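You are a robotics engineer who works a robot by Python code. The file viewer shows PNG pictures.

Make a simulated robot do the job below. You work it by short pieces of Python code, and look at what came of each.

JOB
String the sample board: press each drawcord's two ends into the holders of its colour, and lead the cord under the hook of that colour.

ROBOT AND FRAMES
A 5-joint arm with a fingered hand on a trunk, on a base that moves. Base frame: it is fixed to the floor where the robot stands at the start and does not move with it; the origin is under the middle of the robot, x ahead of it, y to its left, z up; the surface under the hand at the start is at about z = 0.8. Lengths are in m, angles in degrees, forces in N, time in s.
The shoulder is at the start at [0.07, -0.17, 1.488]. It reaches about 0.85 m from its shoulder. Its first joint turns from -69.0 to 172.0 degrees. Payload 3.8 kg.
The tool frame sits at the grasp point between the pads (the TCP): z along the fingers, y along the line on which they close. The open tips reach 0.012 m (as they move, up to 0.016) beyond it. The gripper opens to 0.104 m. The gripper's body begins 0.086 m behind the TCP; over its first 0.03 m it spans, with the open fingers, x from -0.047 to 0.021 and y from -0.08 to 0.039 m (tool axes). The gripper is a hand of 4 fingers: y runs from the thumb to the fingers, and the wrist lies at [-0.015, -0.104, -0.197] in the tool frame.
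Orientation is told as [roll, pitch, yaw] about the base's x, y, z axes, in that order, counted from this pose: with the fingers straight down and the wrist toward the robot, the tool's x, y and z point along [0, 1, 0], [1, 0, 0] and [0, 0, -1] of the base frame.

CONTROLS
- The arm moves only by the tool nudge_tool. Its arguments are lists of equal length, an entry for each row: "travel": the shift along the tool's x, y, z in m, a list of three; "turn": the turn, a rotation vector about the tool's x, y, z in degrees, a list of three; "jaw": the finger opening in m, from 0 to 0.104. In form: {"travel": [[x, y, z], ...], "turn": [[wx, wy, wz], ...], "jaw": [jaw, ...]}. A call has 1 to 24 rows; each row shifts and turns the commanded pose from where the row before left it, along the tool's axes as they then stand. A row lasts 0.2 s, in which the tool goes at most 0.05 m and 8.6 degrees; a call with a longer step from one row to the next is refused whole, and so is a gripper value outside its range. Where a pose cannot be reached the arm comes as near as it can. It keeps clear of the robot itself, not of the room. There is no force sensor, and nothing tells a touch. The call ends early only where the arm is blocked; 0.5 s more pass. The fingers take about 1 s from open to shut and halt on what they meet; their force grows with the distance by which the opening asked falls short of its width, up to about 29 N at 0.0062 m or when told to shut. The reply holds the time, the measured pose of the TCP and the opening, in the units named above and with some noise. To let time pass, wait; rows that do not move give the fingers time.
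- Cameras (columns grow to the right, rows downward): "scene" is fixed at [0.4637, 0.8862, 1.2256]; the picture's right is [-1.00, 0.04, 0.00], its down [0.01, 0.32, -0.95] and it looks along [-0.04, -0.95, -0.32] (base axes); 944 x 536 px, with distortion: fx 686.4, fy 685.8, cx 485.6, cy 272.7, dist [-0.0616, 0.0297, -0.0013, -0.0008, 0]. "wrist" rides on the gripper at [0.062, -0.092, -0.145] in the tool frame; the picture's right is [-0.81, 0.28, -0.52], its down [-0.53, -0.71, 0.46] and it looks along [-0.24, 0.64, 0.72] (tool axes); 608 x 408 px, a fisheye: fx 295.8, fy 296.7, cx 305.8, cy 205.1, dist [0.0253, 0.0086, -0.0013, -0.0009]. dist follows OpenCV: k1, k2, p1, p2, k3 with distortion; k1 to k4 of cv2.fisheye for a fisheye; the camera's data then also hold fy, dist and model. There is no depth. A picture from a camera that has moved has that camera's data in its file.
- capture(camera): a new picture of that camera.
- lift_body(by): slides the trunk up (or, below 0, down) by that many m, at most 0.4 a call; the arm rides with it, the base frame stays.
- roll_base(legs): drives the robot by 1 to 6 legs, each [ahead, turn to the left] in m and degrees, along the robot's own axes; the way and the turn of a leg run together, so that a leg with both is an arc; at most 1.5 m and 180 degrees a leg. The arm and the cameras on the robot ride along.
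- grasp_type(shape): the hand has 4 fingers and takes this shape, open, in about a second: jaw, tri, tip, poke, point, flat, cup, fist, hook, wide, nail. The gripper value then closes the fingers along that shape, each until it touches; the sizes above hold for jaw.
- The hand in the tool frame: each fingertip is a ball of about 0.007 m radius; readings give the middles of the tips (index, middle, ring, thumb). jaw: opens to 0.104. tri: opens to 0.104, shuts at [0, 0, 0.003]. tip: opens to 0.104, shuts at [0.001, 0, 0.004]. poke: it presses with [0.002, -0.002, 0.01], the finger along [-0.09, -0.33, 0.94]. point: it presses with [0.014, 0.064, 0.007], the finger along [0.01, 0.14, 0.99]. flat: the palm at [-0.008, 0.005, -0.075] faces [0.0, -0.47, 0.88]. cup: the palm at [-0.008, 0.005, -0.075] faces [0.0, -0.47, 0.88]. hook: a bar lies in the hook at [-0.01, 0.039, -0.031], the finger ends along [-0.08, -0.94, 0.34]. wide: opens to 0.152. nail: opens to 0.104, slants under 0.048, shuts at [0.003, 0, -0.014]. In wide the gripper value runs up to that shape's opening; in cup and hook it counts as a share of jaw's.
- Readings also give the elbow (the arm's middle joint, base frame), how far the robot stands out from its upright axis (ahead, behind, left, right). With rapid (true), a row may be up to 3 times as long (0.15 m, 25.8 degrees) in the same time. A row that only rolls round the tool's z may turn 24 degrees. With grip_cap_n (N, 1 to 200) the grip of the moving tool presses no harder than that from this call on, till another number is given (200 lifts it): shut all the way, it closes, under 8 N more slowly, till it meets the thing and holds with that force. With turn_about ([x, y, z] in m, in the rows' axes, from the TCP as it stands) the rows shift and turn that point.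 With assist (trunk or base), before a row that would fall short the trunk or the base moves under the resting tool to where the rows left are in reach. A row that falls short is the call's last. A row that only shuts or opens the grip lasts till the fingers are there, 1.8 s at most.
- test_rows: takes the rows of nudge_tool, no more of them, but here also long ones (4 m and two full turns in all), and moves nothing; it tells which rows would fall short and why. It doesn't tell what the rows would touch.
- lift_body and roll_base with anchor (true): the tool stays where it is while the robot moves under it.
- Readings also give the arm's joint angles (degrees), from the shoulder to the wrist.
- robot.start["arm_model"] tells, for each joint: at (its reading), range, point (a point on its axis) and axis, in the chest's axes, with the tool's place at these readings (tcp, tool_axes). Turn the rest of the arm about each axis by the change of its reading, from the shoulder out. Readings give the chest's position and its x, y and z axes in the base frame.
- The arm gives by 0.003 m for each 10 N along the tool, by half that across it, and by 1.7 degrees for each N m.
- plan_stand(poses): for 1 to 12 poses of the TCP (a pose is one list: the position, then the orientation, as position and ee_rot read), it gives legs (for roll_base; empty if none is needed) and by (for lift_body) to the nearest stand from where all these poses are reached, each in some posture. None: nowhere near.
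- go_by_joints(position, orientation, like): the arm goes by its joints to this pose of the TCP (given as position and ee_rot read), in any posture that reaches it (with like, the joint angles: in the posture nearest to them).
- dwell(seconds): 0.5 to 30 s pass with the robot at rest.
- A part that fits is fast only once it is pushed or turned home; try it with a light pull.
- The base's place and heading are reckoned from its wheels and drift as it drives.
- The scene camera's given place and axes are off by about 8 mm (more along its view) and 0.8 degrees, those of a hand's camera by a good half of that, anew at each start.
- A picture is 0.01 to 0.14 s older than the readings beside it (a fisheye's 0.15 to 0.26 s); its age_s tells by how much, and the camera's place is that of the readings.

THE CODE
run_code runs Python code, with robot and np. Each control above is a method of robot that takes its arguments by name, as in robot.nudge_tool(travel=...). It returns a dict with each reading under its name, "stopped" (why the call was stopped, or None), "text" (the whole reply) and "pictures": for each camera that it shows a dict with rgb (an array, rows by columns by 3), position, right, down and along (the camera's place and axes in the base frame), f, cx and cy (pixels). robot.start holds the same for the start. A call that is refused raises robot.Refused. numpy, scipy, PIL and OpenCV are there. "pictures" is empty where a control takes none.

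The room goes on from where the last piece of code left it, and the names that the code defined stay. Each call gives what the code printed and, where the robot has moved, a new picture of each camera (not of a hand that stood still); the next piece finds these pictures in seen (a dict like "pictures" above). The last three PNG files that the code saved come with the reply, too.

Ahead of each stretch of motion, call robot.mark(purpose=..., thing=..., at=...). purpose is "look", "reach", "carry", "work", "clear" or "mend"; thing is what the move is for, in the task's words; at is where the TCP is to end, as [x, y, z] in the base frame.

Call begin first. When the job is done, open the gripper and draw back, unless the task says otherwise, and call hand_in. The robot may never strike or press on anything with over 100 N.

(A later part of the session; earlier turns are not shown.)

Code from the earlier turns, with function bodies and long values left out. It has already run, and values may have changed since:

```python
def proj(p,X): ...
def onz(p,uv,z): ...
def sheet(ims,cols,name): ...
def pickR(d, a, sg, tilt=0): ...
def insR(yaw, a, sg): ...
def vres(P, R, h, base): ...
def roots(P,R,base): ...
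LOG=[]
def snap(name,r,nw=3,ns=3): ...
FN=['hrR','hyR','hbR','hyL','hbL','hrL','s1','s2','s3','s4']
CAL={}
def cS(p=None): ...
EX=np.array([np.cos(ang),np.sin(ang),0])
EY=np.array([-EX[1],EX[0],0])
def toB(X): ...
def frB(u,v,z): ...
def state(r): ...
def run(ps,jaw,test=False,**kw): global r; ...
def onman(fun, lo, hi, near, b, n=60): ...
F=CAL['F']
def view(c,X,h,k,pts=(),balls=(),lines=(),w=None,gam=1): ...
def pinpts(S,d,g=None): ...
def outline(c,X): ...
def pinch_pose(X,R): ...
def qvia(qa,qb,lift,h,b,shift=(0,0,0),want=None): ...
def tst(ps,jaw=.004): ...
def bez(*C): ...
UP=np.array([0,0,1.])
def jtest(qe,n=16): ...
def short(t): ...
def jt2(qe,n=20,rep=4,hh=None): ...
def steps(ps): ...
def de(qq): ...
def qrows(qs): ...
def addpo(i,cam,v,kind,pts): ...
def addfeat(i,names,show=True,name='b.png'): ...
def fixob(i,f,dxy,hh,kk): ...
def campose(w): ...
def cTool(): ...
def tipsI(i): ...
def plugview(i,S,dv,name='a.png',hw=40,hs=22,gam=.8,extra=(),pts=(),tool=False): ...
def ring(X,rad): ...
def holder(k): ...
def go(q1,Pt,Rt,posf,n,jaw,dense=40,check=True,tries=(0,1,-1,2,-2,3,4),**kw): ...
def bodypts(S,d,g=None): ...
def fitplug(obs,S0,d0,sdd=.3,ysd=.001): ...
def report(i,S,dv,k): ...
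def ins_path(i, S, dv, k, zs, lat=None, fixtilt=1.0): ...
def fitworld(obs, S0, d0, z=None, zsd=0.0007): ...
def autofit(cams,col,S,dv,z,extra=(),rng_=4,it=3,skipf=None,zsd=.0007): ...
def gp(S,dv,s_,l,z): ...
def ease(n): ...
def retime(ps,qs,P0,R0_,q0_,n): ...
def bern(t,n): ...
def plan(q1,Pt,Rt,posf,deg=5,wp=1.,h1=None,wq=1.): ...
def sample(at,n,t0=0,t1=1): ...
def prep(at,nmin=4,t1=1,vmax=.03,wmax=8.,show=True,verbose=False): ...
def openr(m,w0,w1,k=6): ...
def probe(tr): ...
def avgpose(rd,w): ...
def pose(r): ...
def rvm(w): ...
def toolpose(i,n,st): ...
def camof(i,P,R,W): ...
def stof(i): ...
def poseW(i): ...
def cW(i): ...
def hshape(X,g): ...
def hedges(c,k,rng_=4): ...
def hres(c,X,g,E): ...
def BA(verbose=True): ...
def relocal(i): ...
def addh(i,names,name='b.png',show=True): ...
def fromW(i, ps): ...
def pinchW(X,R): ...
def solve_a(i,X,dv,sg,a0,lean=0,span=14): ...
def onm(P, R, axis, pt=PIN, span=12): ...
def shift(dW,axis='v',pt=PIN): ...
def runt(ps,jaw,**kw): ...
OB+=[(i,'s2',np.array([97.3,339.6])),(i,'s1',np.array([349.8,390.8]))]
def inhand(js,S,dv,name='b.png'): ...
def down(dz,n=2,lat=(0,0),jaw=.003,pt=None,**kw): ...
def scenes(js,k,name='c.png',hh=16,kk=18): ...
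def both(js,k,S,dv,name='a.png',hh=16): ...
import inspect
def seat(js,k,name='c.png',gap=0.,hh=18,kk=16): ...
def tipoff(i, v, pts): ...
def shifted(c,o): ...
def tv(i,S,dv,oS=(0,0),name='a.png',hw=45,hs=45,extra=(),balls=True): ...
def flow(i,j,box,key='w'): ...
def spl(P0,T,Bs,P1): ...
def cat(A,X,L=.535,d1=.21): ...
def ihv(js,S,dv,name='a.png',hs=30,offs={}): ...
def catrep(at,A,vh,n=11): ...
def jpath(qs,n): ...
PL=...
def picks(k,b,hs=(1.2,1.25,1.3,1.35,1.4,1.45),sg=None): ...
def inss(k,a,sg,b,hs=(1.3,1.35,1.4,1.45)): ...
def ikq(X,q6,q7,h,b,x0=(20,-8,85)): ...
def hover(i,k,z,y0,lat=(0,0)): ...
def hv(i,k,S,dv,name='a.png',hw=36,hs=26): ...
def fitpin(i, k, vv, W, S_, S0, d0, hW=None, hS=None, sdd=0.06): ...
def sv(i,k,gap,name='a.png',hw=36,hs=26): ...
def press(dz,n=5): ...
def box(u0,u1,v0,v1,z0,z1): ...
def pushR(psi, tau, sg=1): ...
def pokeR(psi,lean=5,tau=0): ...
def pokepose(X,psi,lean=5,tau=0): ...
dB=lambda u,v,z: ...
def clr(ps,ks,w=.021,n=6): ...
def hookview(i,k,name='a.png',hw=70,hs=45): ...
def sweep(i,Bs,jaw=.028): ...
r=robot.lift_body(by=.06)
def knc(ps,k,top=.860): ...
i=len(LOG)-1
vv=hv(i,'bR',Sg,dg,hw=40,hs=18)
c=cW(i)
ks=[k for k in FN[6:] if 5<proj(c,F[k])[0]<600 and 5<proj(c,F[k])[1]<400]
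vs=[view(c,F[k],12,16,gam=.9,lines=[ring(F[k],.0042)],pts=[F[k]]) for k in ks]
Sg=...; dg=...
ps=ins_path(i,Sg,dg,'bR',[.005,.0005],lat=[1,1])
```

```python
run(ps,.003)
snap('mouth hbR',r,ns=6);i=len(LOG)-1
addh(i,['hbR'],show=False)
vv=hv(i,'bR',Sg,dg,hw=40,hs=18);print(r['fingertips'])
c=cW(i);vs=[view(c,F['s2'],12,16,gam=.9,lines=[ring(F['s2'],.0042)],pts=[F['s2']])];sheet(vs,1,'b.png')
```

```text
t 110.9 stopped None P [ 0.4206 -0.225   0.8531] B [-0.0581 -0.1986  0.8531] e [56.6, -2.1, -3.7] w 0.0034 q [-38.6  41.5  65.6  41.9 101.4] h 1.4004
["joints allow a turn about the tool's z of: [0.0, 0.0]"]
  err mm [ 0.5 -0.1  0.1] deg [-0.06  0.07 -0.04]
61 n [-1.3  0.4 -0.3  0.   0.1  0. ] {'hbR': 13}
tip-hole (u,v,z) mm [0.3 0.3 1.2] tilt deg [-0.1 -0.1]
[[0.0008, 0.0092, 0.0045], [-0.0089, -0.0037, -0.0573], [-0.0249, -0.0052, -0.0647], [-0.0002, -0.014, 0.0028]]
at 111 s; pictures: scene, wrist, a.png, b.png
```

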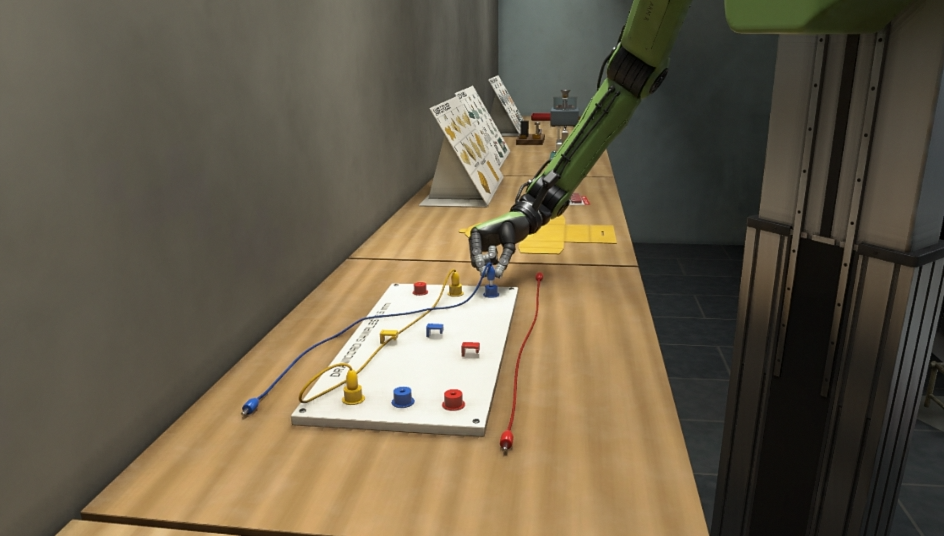

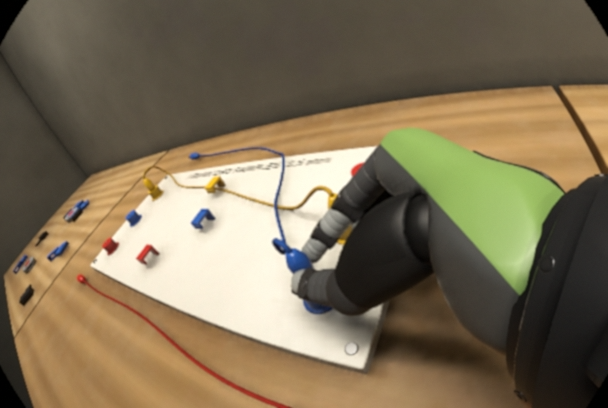

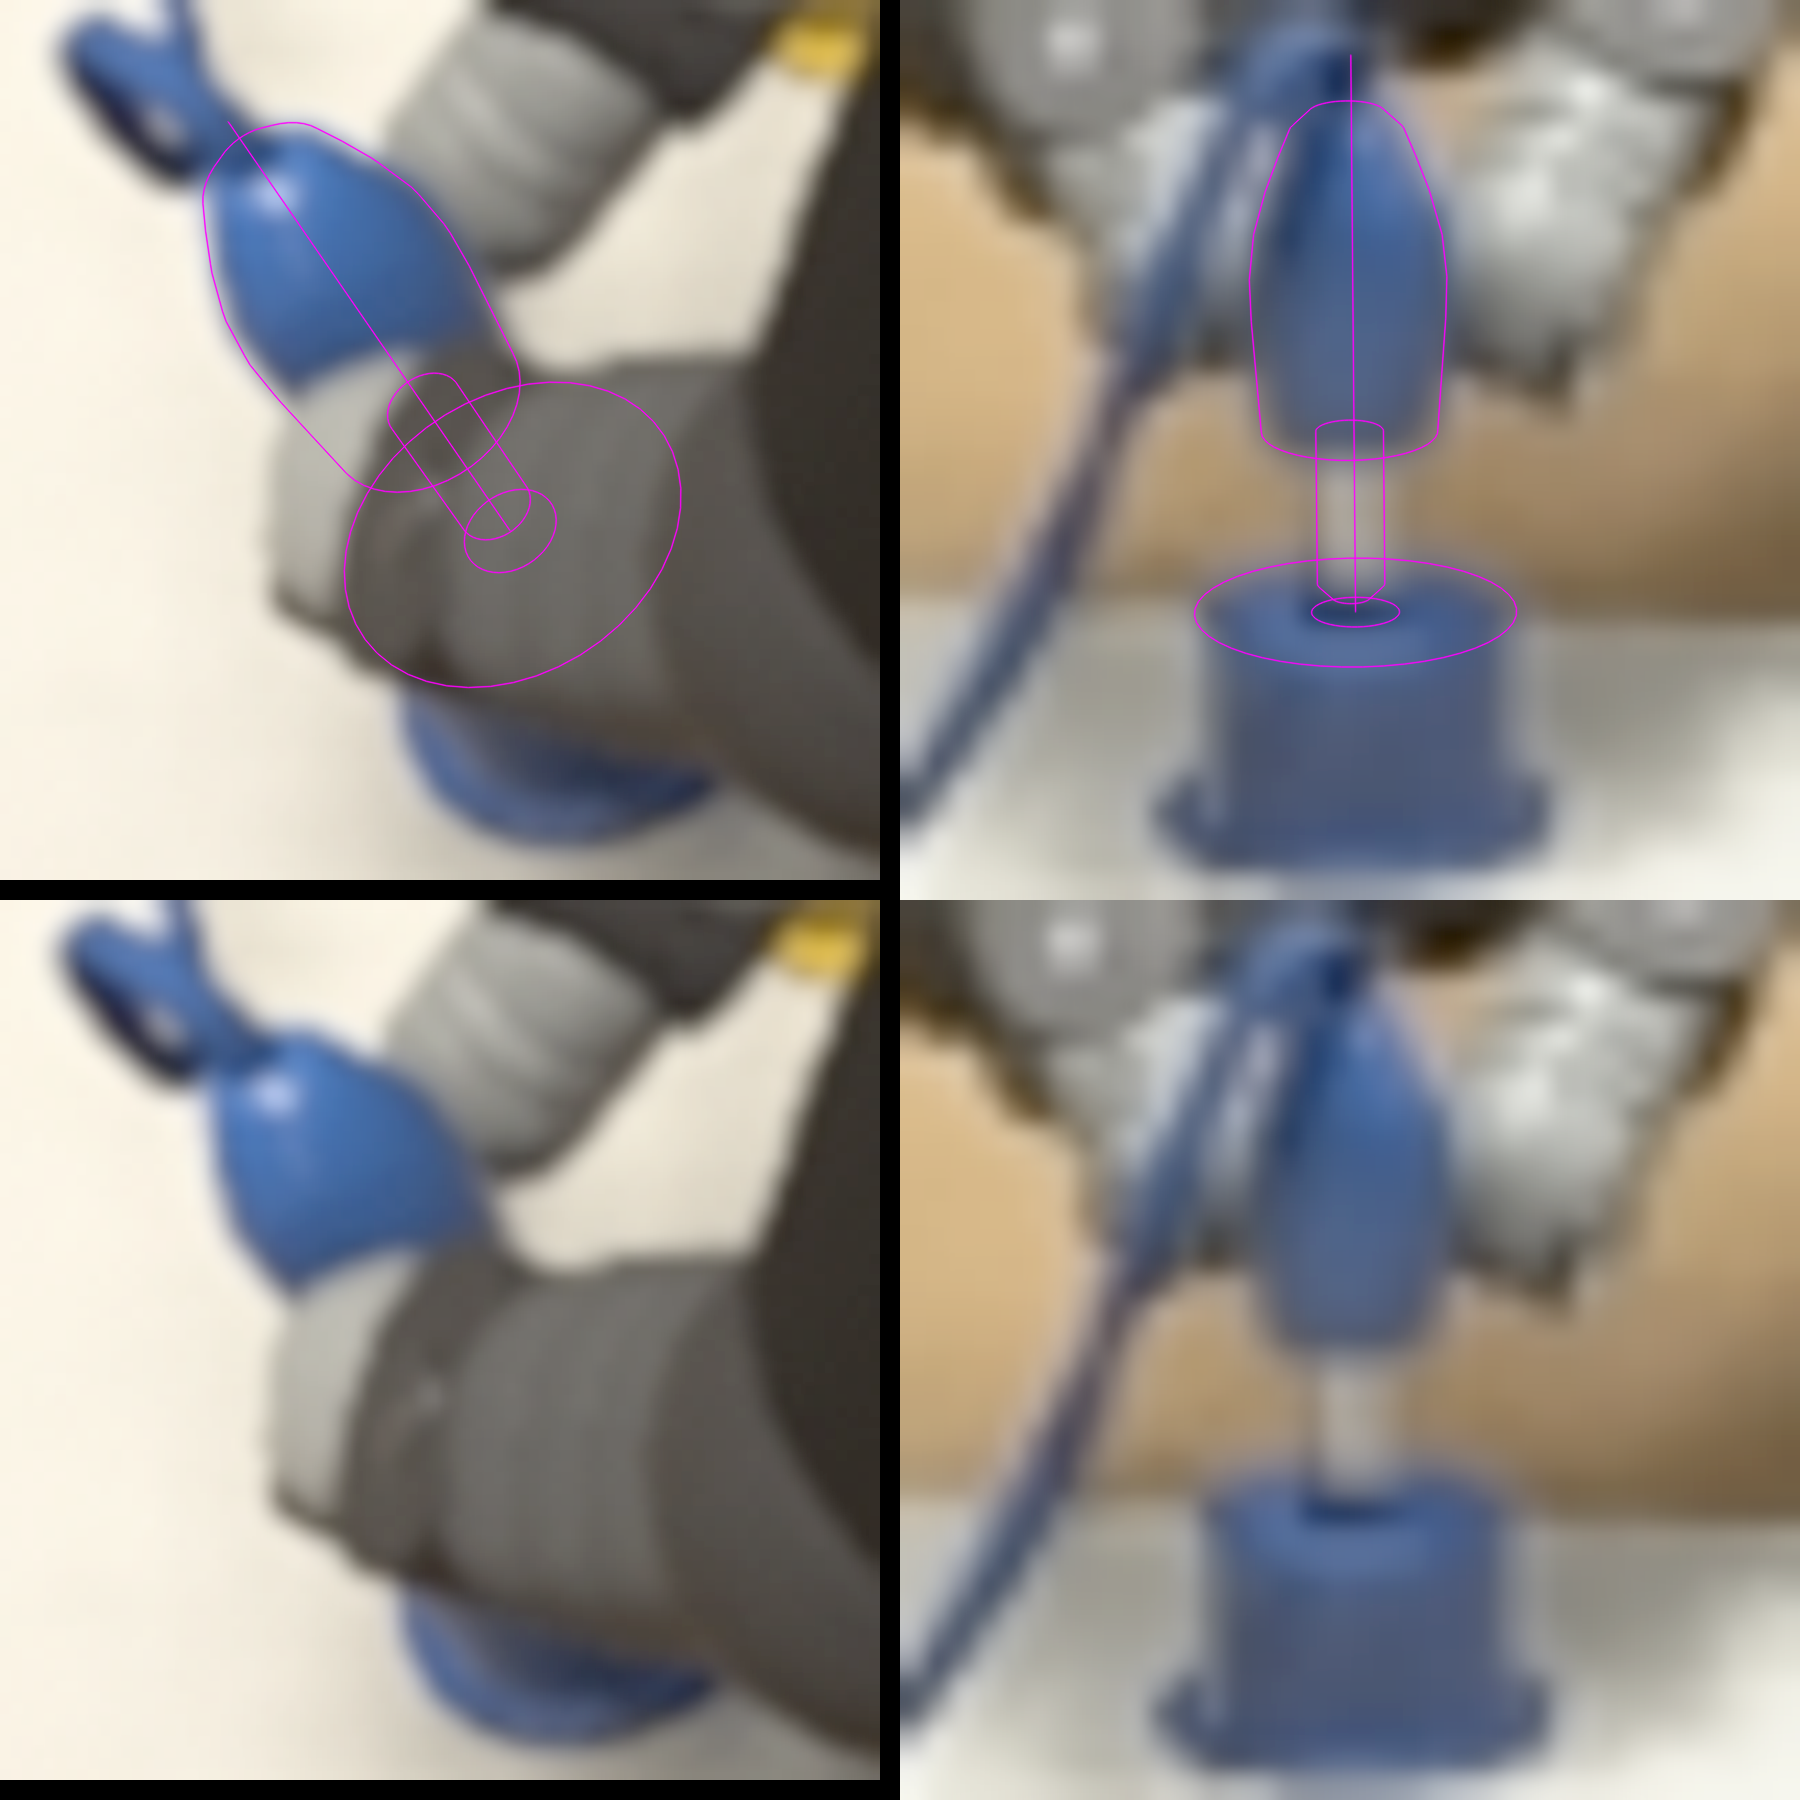

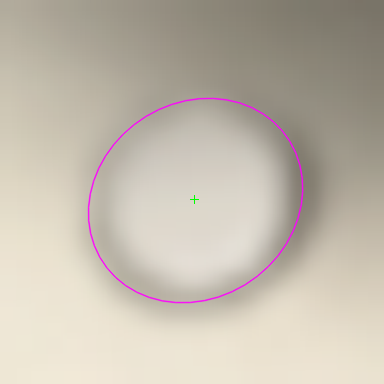

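```python
robot.mark(purpose='work',thing='blue drawcord right end: press into blue holder',at=[0.421,-0.222,0.842])
down(.0048,2)
snap('dip hbR',r,ns=6);i=len(LOG)-1
addh(i,['hbR'],show=False)
both([i-1,i],'bR',Sg,dg,hh=15);report(i,Sg,dg,'bR');print(r['fingertips'],flow(i-1,i,(284,246,308,268)))
```

```text
turns [-0.4 -0.9]
t 111.8 stopped None P [ 0.4205 -0.2259  0.8486] B [-0.058  -0.1995  0.8486] e [56.7, -1.9, -4.0] w 0.0058 q [-38.4  41.2  65.2  42.  101.4] h 1.3984
["joints allow a turn about the tool's z of: [0.0, 0.0]"]
  err mm [ 0.  -0.9  0.3] deg [0.14 0.11 0.58]
62 n [-2.1 -0.1 -0.8  0.1  0.3  0. ] {'hbR': 19}
tip-hole (u,v,z) mm [-0.4 -1.3 -3.8] tilt deg [-0.2  0. ]
[[0.0004, 0.0093, 0.0045], [-0.0085, -0.0032, -0.0509], [-0.0255, -0.0062, -0.0561], [0.0013, -0.0084, 0.0022]] (array([12.93, -4.76], dtype=float32), 0.381)
at 112 s; pictures: scene, wrist, a.png
```

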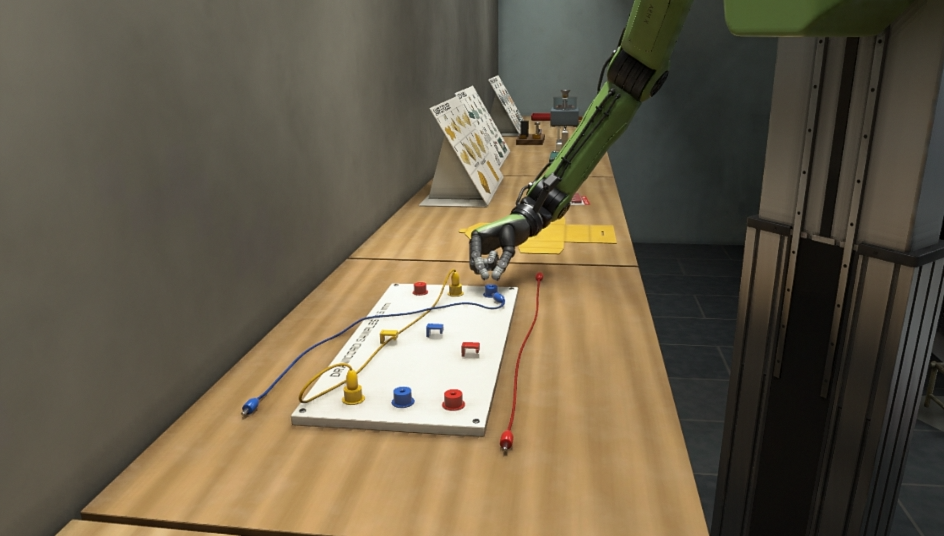

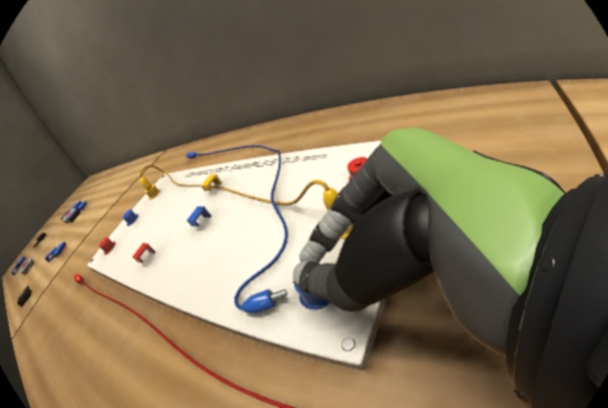

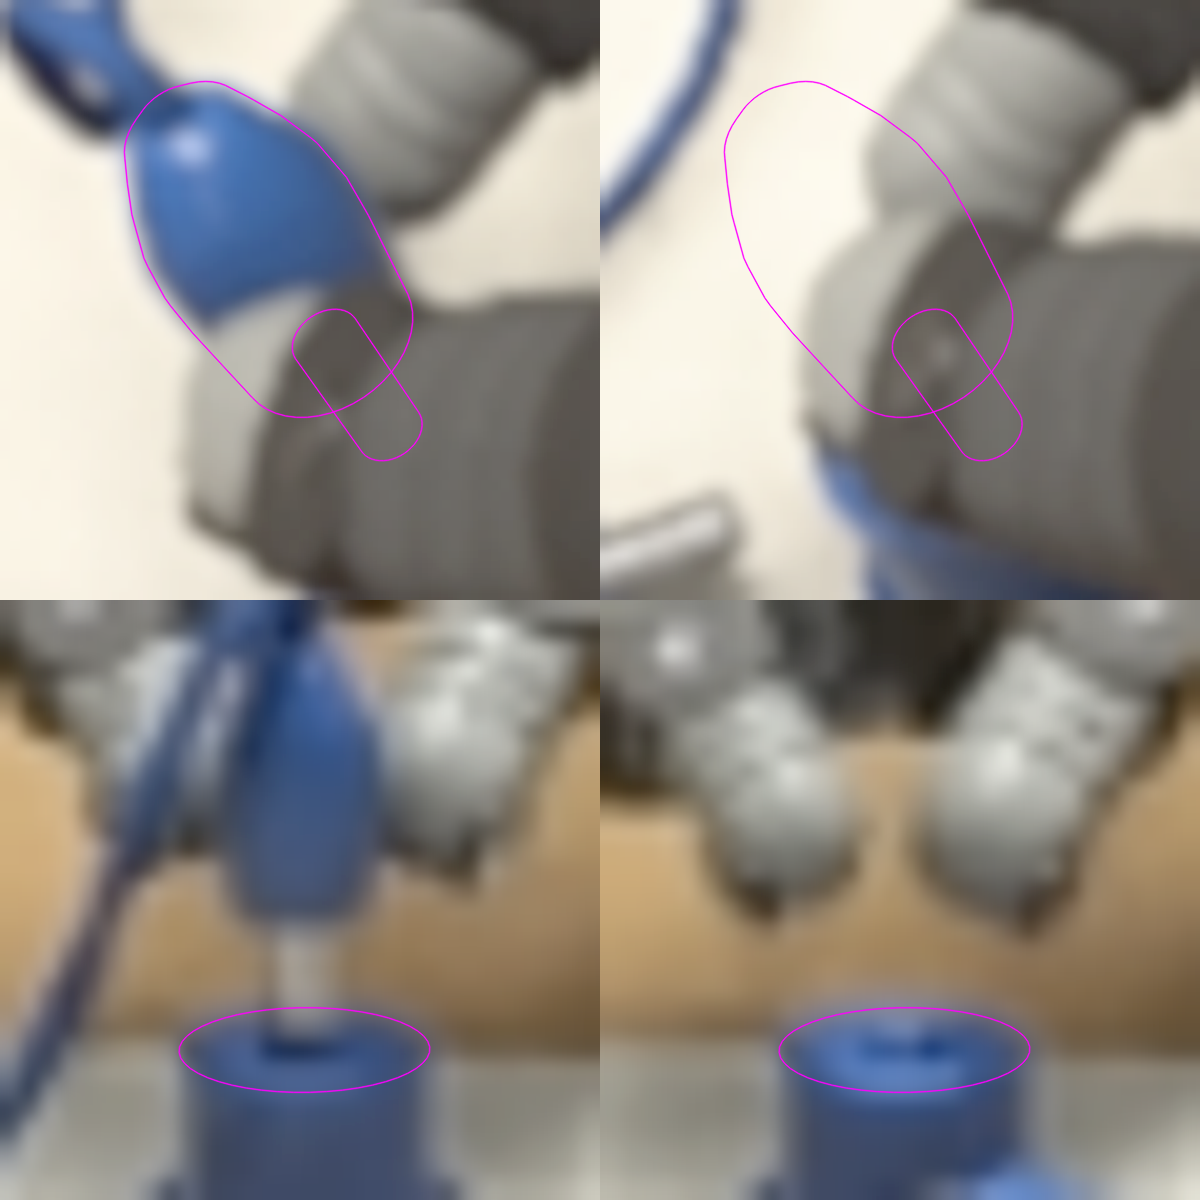

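```python
cw,cs_=cW(i),cS(LOG[i]['s']);X=onz(cw,[258,302],.8217);print(toB(X))
v0=view(cw,X,36,12,gam=.8);v1=view(cs_,X,18,24,gam=.8);sheet([v0,v1],2,'a.png')
```

```text
[-0.0819 -0.152   0.8217]
at 112 s; pictures: a.png
```

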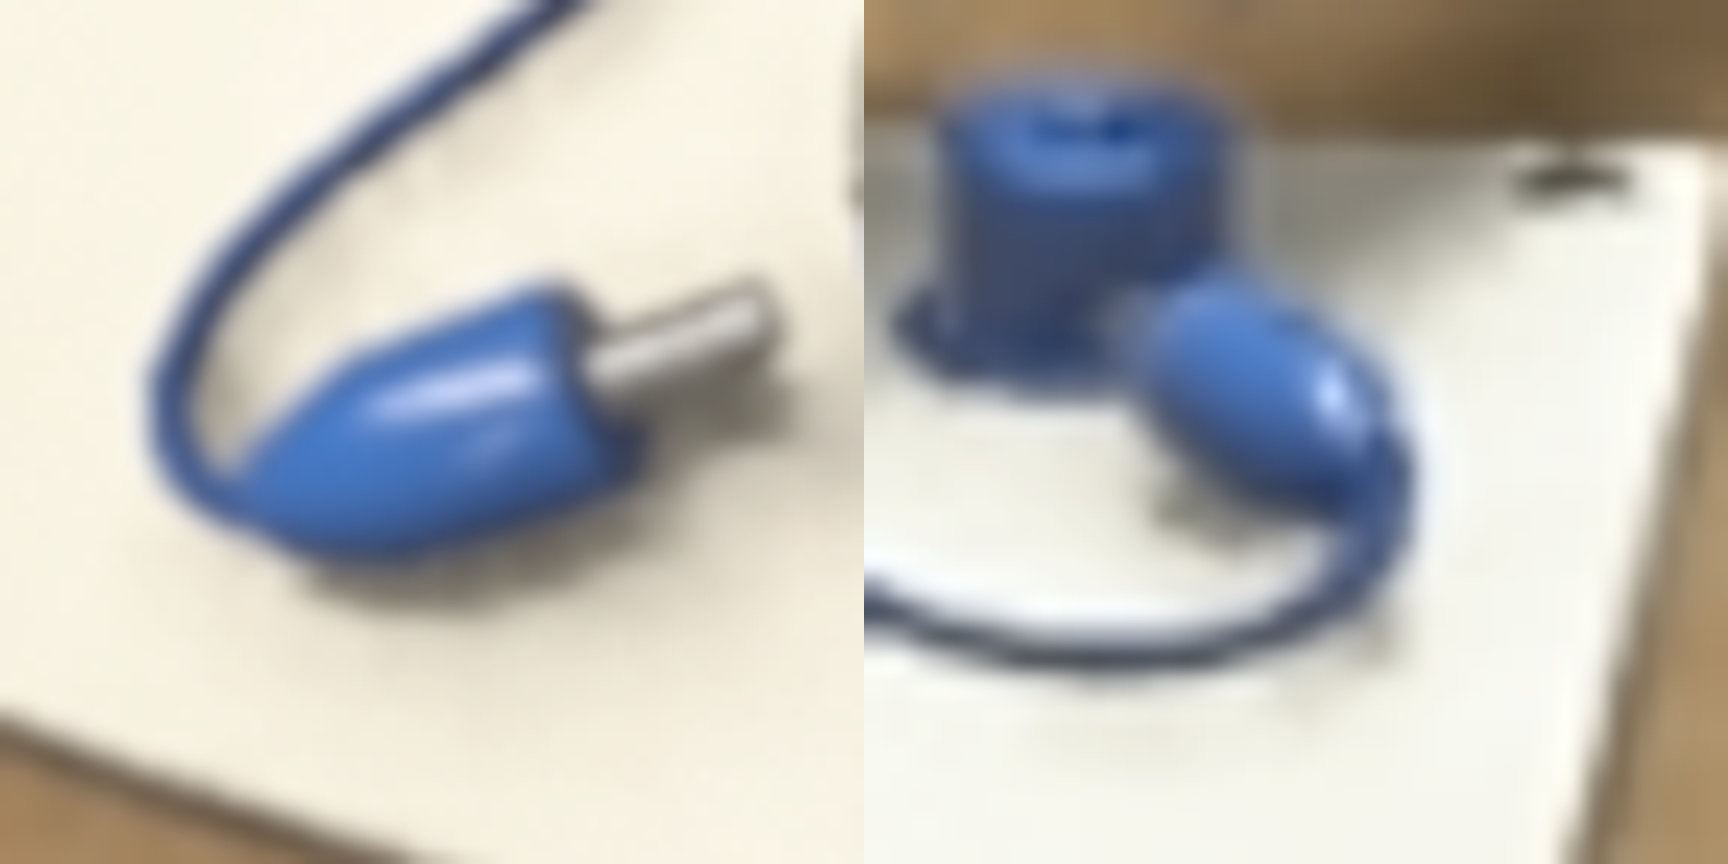

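```python
tipX=onz(cw,v0.inv(770,310),.8217);tailX=onz(cw,v0.inv(238,508),.8217);dv=(tipX-tailX)/np.linalg.norm(tipX-tailX);print(np.linalg.norm(tipX-tailX))
S,dv=fitworld([(cw,'tip',v0.inv(770,310)),(cw,'sh',v0.inv(594,374)),(cw,'tail',v0.inv(238,508)),(cw,'edge',np.array([v0.inv(*p) for p in [(350,362),(450,320),(545,282),(350,565),(450,545),(560,505),(630,470)]])),(cs_,'edge',np.array([v1.inv(*p) for p in [(290,400),(330,465),(400,505),(460,300),(510,360)]]))],tipX-dv*.012,dv,.8217,.0005)
SbR,dbR=S,dv
sheet([view(c,X,hh,432//hh,gam=.8,lines=[outline(c,bodypts(S,dv)),outline(c,pinpts(S,dv))]) for c,hh in ((cw,36),(cs_,18))],2,'a.png')
dh=dv*[1,1,0];dh/=np.linalg.norm(dh);Xg=gp(S,dh,.0105,0,.824);q,h,b=state(r)
for sg in (-1,1):
  for a_ in (45,50,55,60,65,70):
    for lean in (-10,0,10):
        P,R=pinch_pose(Xg,pickR(dh,a_,sg,lean));print(sg,a_,lean,roots(P,R,b))
```

```text
0.03663760084226914
S [-0.0759 -0.1609  0.8219] mid z 0.8223 heading -62.8 pitch -1.8 cost 7.9
-1 45 -10 miss -28 at h1.24
-1 45 0 miss -34 at h1.24
-1 45 10 miss -37 at h1.48
-1 50 -10 miss -21 at h1.25
-1 50 0 miss -28 at h1.25
-1 50 10 miss -33 at h1.48
-1 55 -10 miss -14 at h1.26
-1 55 0 miss -22 at h1.25
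-1 55 10 miss -28 at h1.48
-1 60 -10 miss -6 at h1.26
-1 60 0 miss -17 at h1.26
-1 60 10 miss -24 at h1.48
-1 65 -10 h1.26[-40 48 138 -78] ez1.07 de-1.1
-1 65 0 miss -13 at h1.26
-1 65 10 miss -20 at h1.48
-1 70 -10 h1.33[-38 38 124 -63] ez1.11 de-0.6
-1 70 0 miss -9 at h1.26
-1 70 10 miss -15 at h1.48
1 45 -10 miss -30 at h1.46
1 45 0 miss -29 at h1.46
1 45 10 miss -28 at h1.44
1 50 -10 miss -26 at h1.46
1 50 0 miss -24 at h1.46
1 50 10 miss -23 at h1.44
1 55 -10 miss -22 at h1.47
1 55 0 miss -20 at h1.47
1 55 10 miss -18 at h1.45
1 60 -10 miss -17 at h1.47
1 60 0 miss -15 at h1.47
1 60 10 miss -12 at h1.45
1 65 -10 miss -12 at h1.47
1 65 0 miss -9 at h1.47
1 65 10 miss -6 at h1.45
1 70 -10 miss -7 at h1.48
1 70 0 miss -4 at h1.47
1 70 10 h1.45[-6 15 81 -104] ez1.12 de-0.5
at 112 s; pictures: a.png
```

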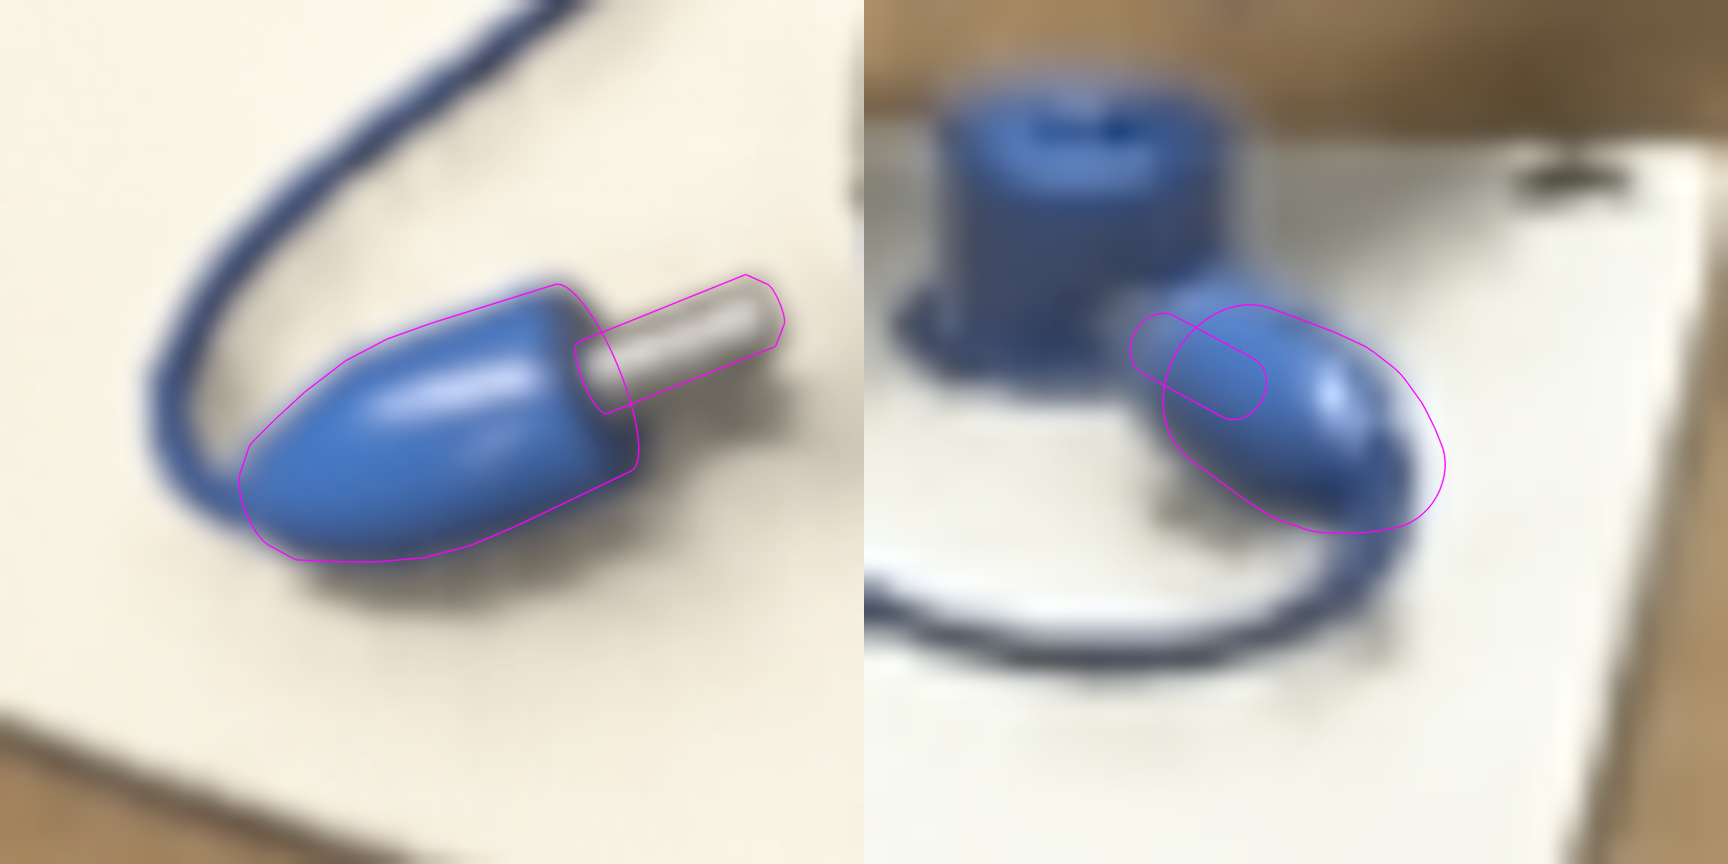

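```python
def dirh(hd): return np.array([np.cos(np.radians(hd)),np.sin(np.radians(hd)),0])
PL['f']=(Xg,dh,-1)
HS=(1.25,1.3,1.35,1.4,1.45)
print('grasp headings at this stand')
for hd in (-120,-100,-80,-63,-45,-30,-10):
    PL['t']=(Xg,dirh(hd),-1)
    for sg in (-1,1):print(hd,sg,picks('t',b,HS,sg))
for hd in (15,0,-15,-30,-45):
    bb=(0,0,hd);print('--- heading',hd)
    for sg in (-1,1):print('fallen',sg,picks('f',bb,HS,sg))
    print('rR',picks('rR',bb,HS))
    for sg in (-1,1):print('ins bR',sg,inss('bR',57,sg,bb))
print('ins here +1',inss('bR',60,1,b))
```

```text
grasp headings at this stand
-120 -1 
-120 1 
-100 -1 
-100 1 
-80 -1 
-80 1 
-63 -1 
-63 1 
-45 -1 h1.35 a75[-48 47 116 -30] h1.40 a71[-42 34 106 -26] h1.45 a70[-36 27 94 -19]
-45 1 
-30 -1 h1.35 a68[-50 48 114 -22] h1.40 a62[-43 34 104 -16] h1.45 a59[-37 26 91 -8]
-30 1 
-10 -1 h1.35 a57[-52 49 110 -6] h1.40 a47[-45 33 96 4]
-10 1 
--- heading 15
fallen -1 h1.25 a67[-26 25 136 -70] h1.30 a69[-27 22 127 -60] h1.35 a70[-27 18 117 -51] h1.40 a71[-25 16 106 -41] h1.45 a72[-22 13 94 -32]
fallen 1 
rR 
ins bR -1 h1.30 y76[-42  52 100  12] h1.35 y66[-37  39  94  10] h1.40 y60[-32  30  84  12] h1.45 y56[-25  24  71  19]
ins bR 1 h1.30 y-5[-45  49 114   2] h1.35 y-18[-39  32 108  -3] h1.40 y-23[-34  23  97   1] h1.45 y-26[-28  18  84   9]
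--- heading 0
fallen -1 h1.30 a67[-17 -1 122 -62] h1.35 a67[-17 -0 112 -52] h1.40 a67[-16 -0 101 -42] h1.45 a67[-14 -0 89 -32]
fallen 1 
rR h1.25 a75[-30 38 133 -72] h1.30 a78[-31 33 124 -61]
ins bR -1 h1.30 y43[-29  20 113 -20] h1.35 y42[-26  16 102 -12] h1.40 y41[-23  13  89  -3] h1.45 y40[-18  10  75   7]
ins bR 1 h1.30 y-42[-26   5 120 -29] h1.35 y-42[-25   4 109 -19] h1.40 y-42[-23   3  97 -10] h1.45 y-42[-19   3  83   0]
--- heading -15
fallen -1 h1.30 a69[-11 -18 115 -65] h1.35 a66[-12 -17 105 -52] h1.40 a64[-12 -15 95 -40] h1.45 a62[-9 -13 82 -28]
fallen 1 
rR h1.30 a77[-16 11 119 -66] h1.35 a78[-16 10 110 -56]
ins bR -1 h1.30 y27[-21  -6 111 -26] h1.35 y27[-19  -5 100 -16] h1.40 y27[-16  -4  87  -6] h1.45 y27[-12  -4  72   4]
ins bR 1 h1.35 y-55[-19 -17 102 -20] h1.40 y-54[-16 -14  90 -10] h1.45 y-54[-12 -11  76   0]
--- heading -30
fallen -1 
fallen 1 
rR h1.40 a78[-7 -6 92 -47] h1.45 a78[-5 -5 80 -36]
ins bR -1 h1.40 y16[-13 -19  80  -3] h1.45 y17[ -7 -16  63   7]
ins bR 1 
--- heading -45
fallen -1 
fallen 1 
rR h1.45 a78[0 -16 71 -35]
ins bR -1 
ins bR 1 
ins here +1 h1.30 y41[-60  69  86  55] h1.35 y22[-53  53  87  42] h1.40 y8[-46  40  82  35] h1.45 y-1[-38  30  72  35]
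at 112 s; pictures: none, as the robot has not moved
```

```python
c=cS(LOG[i]['s']);XbL=onz(c,[250,407],.808);print(toB(XbL))
PL['bL']=(XbL,dirh(84),1);PL['rL']=(frB(-.137,.245,.811),EY,1)
HH=np.array([1.2,1.25,1.3,1.35,1.4,1.45])
def okq(q1,q2,q4): return (q2>-8)|((q1>30)&(q2>-11))
def pick_a(k,bb,sg=None,lean=0):
    X,d,s_=PL[k];s_=sg or s_;As=np.arange(44,72,2.);Rs=np.array([pickR(d,a,s_,lean) for a in As])
    e,q1,q2,q4,q6,ez=vres(X,Rs[None],HH[:,None]+0*As,bb);m=(e[:,:-1]*e[:,1:]<=0)&okq(q1,q2,q4)[:,:-1]&(q4[:,:-1]>33)
    return [(HH[a_],As[b_]+1) for a_,b_ in zip(*np.nonzero(m))]
YS=np.arange(-90,130,3.);RI={sg:np.array([insR(y,57,sg) for y in YS]) for sg in (1,-1)}
def ins_y(k,sg,bb):
    e,q1,q2,q4,q6,ez=vres(F['h'+k]+UP*.015,RI[sg][None],HH[:,None]+0*YS,bb);m=(e[:,:-1]*e[:,1:]<=0)&okq(q1,q2,q4)[:,:-1]&(q4[:,:-1]>33)
    return [(HH[a_],YS[b_]) for a_,b_ in zip(*np.nonzero(m))]
res=[]
for du in (0,-.05,-.1,-.15,-.2):
  for dv_ in np.arange(-.2,.46,.05):
    for hd in range(-50,65,5):
        p=du*EX+dv_*EY;bb=(p[0],p[1],hd);o={}
        for k in ('f','bL','rR','rL'):
            L=[a for _,a in pick_a(k,bb) if 49<=a<=63];o[k]=min(L,key=lambda a:abs(a-56)) if L else None
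        o['ibR']=any(y<86 for _,y in ins_y('bR',-1,bb));o['irR']=any(y>40 for _,y in ins_y('rR',-1,bb)) ;o['ibL']=bool(ins_y('bL',1,bb));o['irL']=bool(ins_y('rL',1,bb))
        res.append((du,round(dv_,2),hd,o))
def show(cond,n=14):
    L=[(np.hypot(du,dv_)+abs(hd-31)/300,du,dv_,hd,o) for du,dv_,hd,o in res if cond(o)];L.sort(key=lambda x:x[0]);print(len(L))
    for x in L[:n]:print(x[1],x[2],x[3],{k:(int(v) if not isinstance(v,bool) else 1) for k,v in x[4].items() if v})
print('f');show(lambda o:o['f'] and o['ibR'],8)
print('f+bL');show(lambda o:o['f'] and o['ibR'] and o['bL'] and o['ibL'],8)
print('rR');show(lambda o:o['rR'] and o['irR'],8)
print('rL');show(lambda o:o['rL'] and o['irL'],8)
print('rR+rL');show(lambda o:o['rR'] and o['irR'] and o['rL'] and o['irL'],8)
```

```text
[0.186  0.2125 0.808 ]
f
293
-0.1 -0.0 30 {'f': 57, 'ibR': 1, 'irR': 1, 'ibL': 1, 'irL': 1}
-0.05 0.05 20 {'f': 63, 'ibR': 1, 'irR': 1, 'ibL': 1}
-0.1 -0.05 30 {'f': 59, 'rR': 53, 'ibR': 1, 'irR': 1, 'ibL': 1, 'irL': 1}
0 0.05 10 {'f': 63, 'ibR': 1, 'irR': 1}
-0.1 -0.0 25 {'f': 57, 'rR': 51, 'ibR': 1, 'irR': 1, 'ibL': 1}
-0.05 0.05 15 {'f': 61, 'ibR': 1, 'irR': 1}
-0.1 -0.05 35 {'f': 59, 'rR': 59, 'ibR': 1, 'irR': 1, 'ibL': 1, 'irL': 1}
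-0.1 0.05 25 {'f': 61, 'rL': 51, 'ibR': 1, 'irR': 1, 'ibL': 1, 'irL': 1}
f+bL
0
rR
73
-0.05 -0.0 15 {'rR': 63, 'ibR': 1, 'irR': 1}
-0.1 -0.05 30 {'f': 59, 'rR': 53, 'ibR': 1, 'irR': 1, 'ibL': 1, 'irL': 1}
-0.1 -0.0 25 {'f': 57, 'rR': 51, 'ibR': 1, 'irR': 1, 'ibL': 1}
-0.1 -0.05 35 {'f': 59, 'rR': 59, 'ibR': 1, 'irR': 1, 'ibL': 1, 'irL': 1}
-0.1 -0.05 25 {'rR': 57, 'ibR': 1, 'irR': 1, 'ibL': 1}
-0.1 -0.0 20 {'f': 61, 'rR': 55, 'ibR': 1, 'irR': 1}
-0.1 -0.05 40 {'rR': 53, 'ibR': 1, 'irR': 1, 'ibL': 1, 'irL': 1}
-0.1 -0.1 30 {'rR': 61, 'ibR': 1, 'irR': 1, 'ibL': 1}
rL
153
0 0.1 30 {'rL': 49, 'ibR': 1, 'irR': 1, 'ibL': 1, 'irL': 1}
-0.05 0.1 30 {'rL': 51, 'ibR': 1, 'irR': 1, 'ibL': 1, 'irL': 1}
-0.1 0.05 30 {'rL': 49, 'ibR': 1, 'irR': 1, 'ibL': 1, 'irL': 1}
-0.05 0.1 25 {'rL': 53, 'ibR': 1, 'irR': 1, 'ibL': 1, 'irL': 1}
-0.1 0.05 25 {'f': 61, 'rL': 51, 'ibR': 1, 'irR': 1, 'ibL': 1, 'irL': 1}
-0.1 0.1 30 {'rL': 55, 'ibR': 1, 'irR': 1, 'ibL': 1, 'irL': 1}
0 0.15 30 {'rL': 51, 'ibR': 1, 'irR': 1, 'ibL': 1, 'irL': 1}
-0.15 -0.0 30 {'f': 57, 'rR': 51, 'rL': 49, 'ibR': 1, 'irR': 1, 'ibL': 1, 'irL': 1}
rR+rL
10
-0.15 -0.0 30 {'f': 57, 'rR': 51, 'rL': 49, 'ibR': 1, 'irR': 1, 'ibL': 1, 'irL': 1}
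-0.15 -0.0 25 {'f': 57, 'rR': 57, 'rL': 49, 'ibR': 1, 'irR': 1, 'ibL': 1, 'irL': 1}
-0.15 0.05 25 {'f': 55, 'rR': 51, 'rL': 55, 'ibR': 1, 'irR': 1, 'ibL': 1, 'irL': 1}
-0.2 -0.0 30 {'f': 57, 'rR': 57, 'rL': 53, 'ibR': 1, 'irR': 1, 'ibL': 1, 'irL': 1}
-0.2 0.05 30 {'f': 55, 'rR': 55, 'rL': 57, 'ibR': 1, 'irR': 1, 'ibL': 1, 'irL': 1}
-0.2 -0.0 35 {'f': 57, 'rR': 53, 'rL': 53, 'ibR': 1, 'irR': 1, 'ibL': 1, 'irL': 1}
-0.2 0.05 35 {'f': 59, 'rR': 51, 'rL': 57, 'ibR': 1, 'irR': 1, 'ibL': 1, 'irL': 1}
-0.2 0.1 30 {'f': 57, 'rR': 51, 'rL': 63, 'ibR': 1, 'irR': 1, 'ibL': 1, 'irL': 1}
at 112 s; pictures: none, as the robot has not moved
```

```python
q,h,b=state(r)
for back in (.10,.13,.16,.19):
  for turn in (0,):
    p=-back*dirh(b[2]);bb=(p[0],p[1],b[2]+turn);print('--',back,turn,toB(np.r_[p[:2],0])[:2]-toB(np.zeros(3))[:2])
    print('f',picks('f',bb,HS));print('rR',picks('rR',bb,HS));print('ibR',inss('bR',57,-1,bb));print('irR',inss('rR',57,-1,bb))
```

```text
-- 0.1 0 [-0.0765 -0.0644]
f h1.25 a66[-24 39 129 -73] h1.30 a69[-25 34 120 -63] h1.35 a72[-24 31 111 -53] h1.40 a74[-22 26 100 -44] h1.45 a75[-18 23 88 -35]
rR 
ibR h1.30 y93[-40  59  85  27] h1.35 y82[-35  47  81  21] h1.40 y75[-29  38  72  21] h1.45 y69[-21  30  59  26]
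irR h1.30 y69[-24  53  79   8] h1.35 y64[-18  44  71   8] h1.40 y60[-11  36  58  13] h1.45 y56[-1 30 38 23]
-- 0.13 0 [-0.0994 -0.0838]
f h1.25 a65[-17 34 125 -75] h1.30 a68[-18 31 117 -65] h1.35 a71[-18 28 107 -55] h1.40 a73[-16 24 96 -45] h1.45 a75[-13 21 84 -36]
rR h1.25 a67[-43 60 129 -85]
ibR h1.30 y87[-36  56  87  19] h1.35 y78[-31  45  82  15] h1.40 y71[-25  36  73  16] h1.45 y67[-17  29  58  22]
irR h1.30 y63[-19  49  80  -2] h1.35 y59[-13  41  70   2] h1.40 y57[-6 34 56 10] h1.45 y54[ 5 29 33 22]
-- 0.16 0 [-0.1224 -0.1031]
f h1.25 a65[-11 31 121 -76] h1.30 a68[-12 28 112 -66] h1.35 a71[-12 26 103 -56] h1.40 a73[-11 23 92 -46] h1.45 a74[-8 20 80 -36]
rR h1.25 a66[-34 53 126 -88] h1.30 a78[-40 54 118 -68]
ibR h1.30 y81[-32  53  89  10] h1.35 y73[-27  42  83   8] h1.40 y68[-21  34  72  11] h1.45 y65[-13  28  57  19]
irR h1.30 y57[-13  45  80  -9] h1.35 y56[-7 38 68 -3] h1.40 y55[ 0 32 52  7]
-- 0.19 0 [-0.1453 -0.1224]
f h1.30 a68[-7 26 108 -66] h1.35 a70[-7 23 98 -57] h1.40 a72[-5 21 88 -47] h1.45 a74[-3 19 75 -36]
rR h1.25 a67[-27 49 123 -88] h1.30 a75[-30 47 115 -73]
ibR h1.30 y74[-27  49  91   0] h1.35 y69[-22  39  83   2] h1.40 y65[-16  32  71   7] h1.45 y63[-9 26 55 16]
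irR h1.30 y53[ -6  41  78 -14] h1.35 y53[-1 35 65 -5] h1.40 y53[ 6 30 47  6]
at 112 s; pictures: none, as the robot has not moved
```

```python
HS2=(1.1,1.15,1.2,1.25,1.3)
for back in (.08,.11,.14,.17):
  for turn in (0,-15,-30):
    hd=b[2]+turn;p=-back*dirh(b[2]+turn/2);bb=(p[0],p[1],hd);print('--',back,turn,(toB(np.r_[p[:2],0])[:2]-toB(np.zeros(3))[:2]).round(3))
    print('  f',picks('f',bb,HS2));print('  rR',picks('rR',bb,HS2));print('  ibR',inss('bR',57,-1,bb,(1.25,1.3,1.35)))
```

```text
-- 0.08 0 [-0.061 -0.052]
  f h1.25 a67[-29 43 131 -71] h1.30 a71[-29 38 122 -61]
  rR 
  ibR h1.25 y111[-45  72  83  44] h1.30 y97[-42  60  83  33] h1.35 y85[-37  48  80  26]
-- 0.08 -15 [-0.067 -0.043]
  f h1.30 a68[-13 15 117 -64]
  rR h1.20 a66[-29 51 137 -92] h1.25 a73[-34 50 130 -77]
  ibR h1.25 y68[-34  53 110  -8] h1.30 y61[-30  40 104  -9] h1.35 y57[-26  31  94  -4]
-- 0.08 -30 [-0.072 -0.034]
  f h1.30 a70[-3 -2 110 -66]
  rR h1.30 a78[-15 23 116 -67]
  ibR h1.30 y40[-16  12 106 -27] h1.35 y40[-14  10  95 -17]
-- 0.11 0 [-0.084 -0.071]
  f h1.25 a66[-22 38 128 -74] h1.30 a69[-22 34 119 -64]
  rR h1.20 a56[-42 61 137 -102]
  ibR h1.25 y105[-42  70  85  36] h1.30 y91[-39  58  86  25] h1.35 y81[-34  46  82  19]
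-- 0.11 -15 [-0.093 -0.059]
  f h1.30 a69[-7 14 113 -65]
  rR h1.20 a67[-22 45 134 -93] h1.25 a72[-25 42 127 -80] h1.30 a78[-28 40 118 -67]
  ibR h1.25 y58[-27  44 112 -21] h1.30 y56[-24  34 103 -16] h1.35 y54[-21  28  93  -9]
-- 0.11 -30 [-0.1   -0.047]
  f h1.30 a71[2 -3 104 -66]
  rR 
  ibR h1.30 y39[-11  10 103 -28] h1.35 y40[ -9   8  91 -18]
-- 0.14 0 [-0.107 -0.09 ]
  f h1.25 a65[-15 33 124 -75] h1.30 a68[-16 30 115 -65]
  rR h1.20 a57[-33 56 134 -103] h1.25 a66[-39 56 128 -87]
  ibR h1.25 y98[-39  68  88  27] h1.30 y85[-35  55  88  16] h1.35 y76[-30  44  83  13]
-- 0.14 -15 [-0.118 -0.075]
  f h1.30 a69[-2 12 108 -65]
  rR h1.25 a73[-19 38 123 -81] h1.30 a77[-21 35 115 -70]
  ibR h1.25 y53[-20  36 111 -28] h1.30 y52[-19  30 102 -20] h1.35 y52[-16  25  91 -12]
-- 0.14 -30 [-0.127 -0.059]
  f h1.30 a72[7 -3 98 -65]
  rR 
  ibR h1.30 y39[ -6   8  98 -29] h1.35 y39[ -5   6  87 -18]
-- 0.17 0 [-0.13 -0.11]
  f h1.25 a65[-9 30 119 -76] h1.30 a68[-10 27 111 -66]
  rR h1.20 a59[-26 53 131 -102] h1.25 a66[-31 51 125 -89] h1.30 a76[-36 51 117 -71]
  ibR h1.25 y90[-35  65  92  16] h1.30 y78[-30  52  90   7] h1.35 y71[-25  41  83   6]
-- 0.17 -15 [-0.143 -0.092]
  f h1.30 a70[3 11 103 -65]
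  rR h1.25 a74[-13 35 119 -82] h1.30 a78[-15 32 111 -70]
  ibR h1.25 y49[-14  30 109 -33] h1.30 y50[-13  26  99 -23] h1.35 y50[-11  22  88 -14]
-- 0.17 -30 [-0.154 -0.072]
  f h1.30 a73[12 -4 92 -64]
  rR 
  ibR h1.30 y39[ -1   6  93 -29] h1.35 y40[  0   5  82 -18]
at 112 s; pictures: none, as the robot has not moved
```

```python
SbRf,dbRf=SbR,dbR
c=cS(LOG[i]['s']);v=view(c,XbL,22,20,gam=.8)
S,dv=autofit([c],'b',XbL+EY*.011,dirh(84),.8085);SbL,dbL=S,dv
sheet([view(c,XbL,22,20,gam=.8,lines=[outline(c,bodypts(S,dv)),outline(c,pinpts(S,dv))]),v],2,'a.png')
```

```text
S [0.1873 0.2198 0.8083] mid z 0.8085 heading 78.4 pitch -0.9 cost 8.5
S [0.1868 0.219  0.8085] mid z 0.8085 heading 80.6 pitch -0.2 cost 7.6
S [0.1871 0.219  0.8084] mid z 0.8085 heading 79.0 pitch -0.6 cost 7.1
at 112 s; pictures: a.png
```

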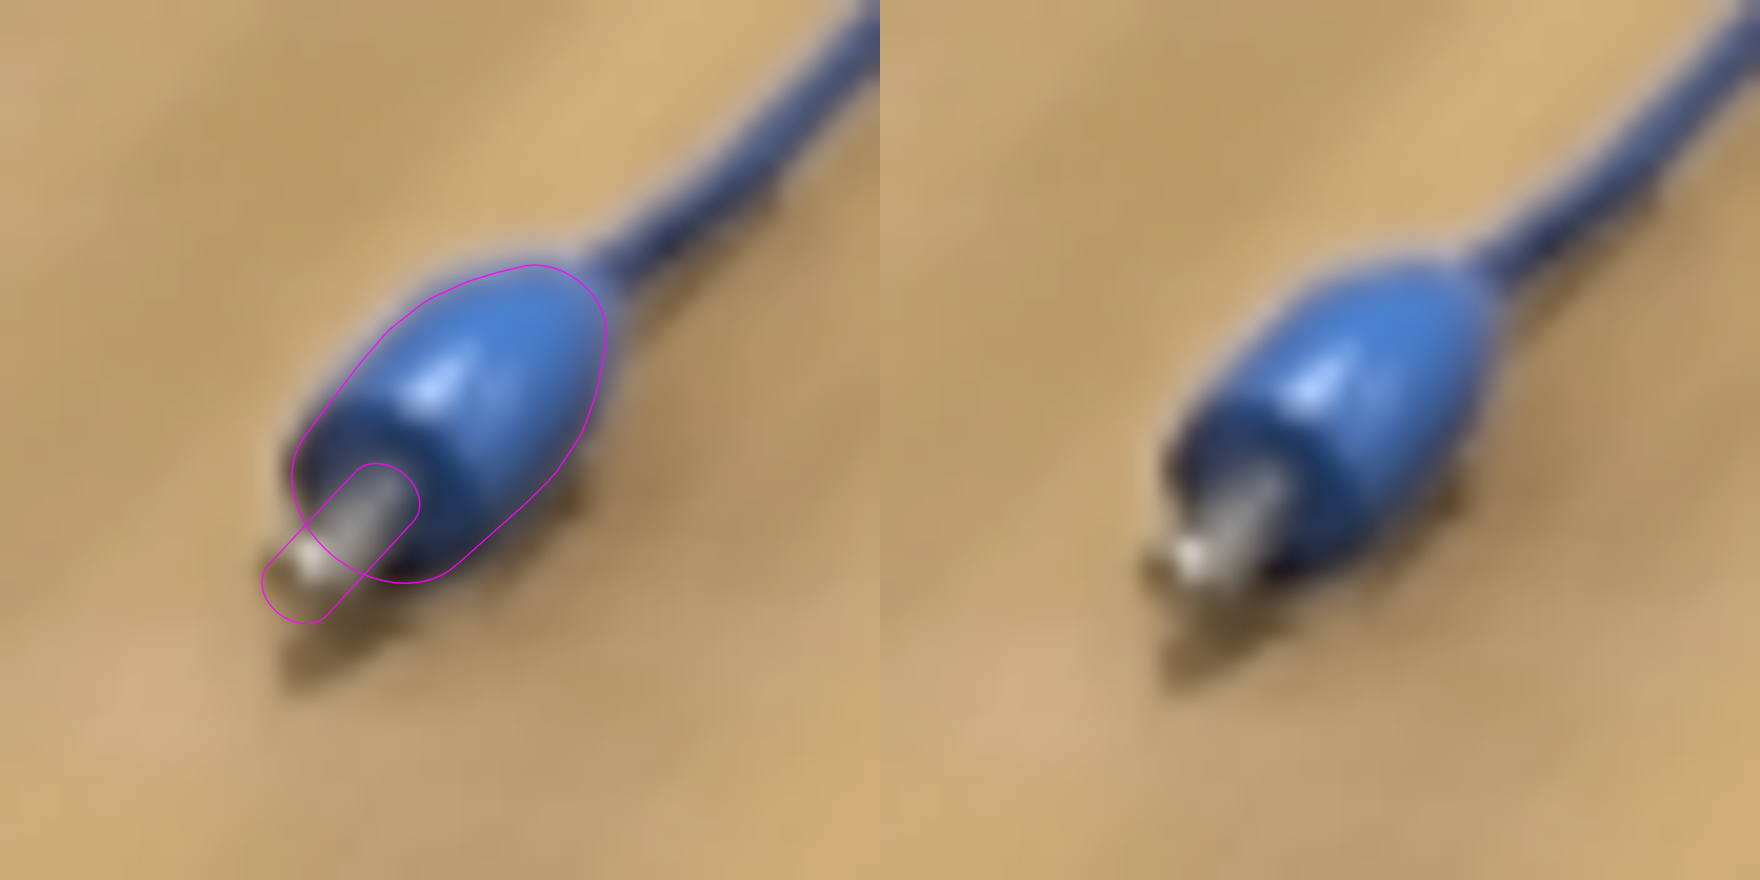

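```python
dh=EY.copy();Xg=gp(SbL,dh,.0115,0,.812)
q,h,b=state(r);P0,R0r=pose(r)
HG_=1.33;hov=.014
a,Pg,Rg,qg=onman(lambda a:(*pinch_pose(Xg+UP*hov,pickR(dh,a,1,0)),HG_),45,78,62,b)
Pt=Pg+UP*(h-HG_);print(a,qg.round(1),Pt)
posf=bez(P0,P0+dB(-.02,0,.10),P0+dB(0,.12,.15),Pt+dB(-.03,-.15,.04),Pt)
at=plan(qg,Pt,Rg,posf)
ps=prep(at,verbose=True,vmax=.045);knc(ps,'yR');knc(ps,'yL')
print(inss('bL',a,1,b))
```

```text
67.64986323076681 [ 33.8   9.3  49.1 -41.4  45.9] [0.7312 0.1321 0.8976]
rows 17 (np.float64(0.0425), np.float64(7.62)) q range [-42.   9.  49. -41.  46.] [ 34.  51.  85.  50. 101.]
max u [0.223 0.238 0.222 0.152 0.228 0.223 0.187 0.095 0.083 0.222] 
min z [0.916 0.882 0.859 0.855 0.862 0.864 0.868 0.985 0.947 0.843]
[[-0.061 -0.199  0.859]
 [-0.062 -0.182  0.907]
 [-0.031 -0.118  0.945]
 [ 0.015 -0.049  0.954]
 [ 0.068  0.012  0.95 ]
 [ 0.12   0.071  0.937]
 [ 0.161  0.133  0.915]
 [ 0.183  0.187  0.899]
 [ 0.187  0.206  0.898]]
yR [ 14.  20.  31.  55.  86. 109. 124. 146. 174. 206. 240. 275. 312. 348. 377. 395. 402.]
yL [380. 376. 363. 336. 302. 268. 237. 209. 180. 152. 129. 110.  96.  88.  89.  93.  95.]
h1.30 y-7[ -8  -8  99 -19] h1.35 y-7[-6 -7 87 -9] h1.40 y-7[-3 -6 74  2] h1.45 y-7[ 2 -5 56 14]
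at 112 s; pictures: scene, wrist
```

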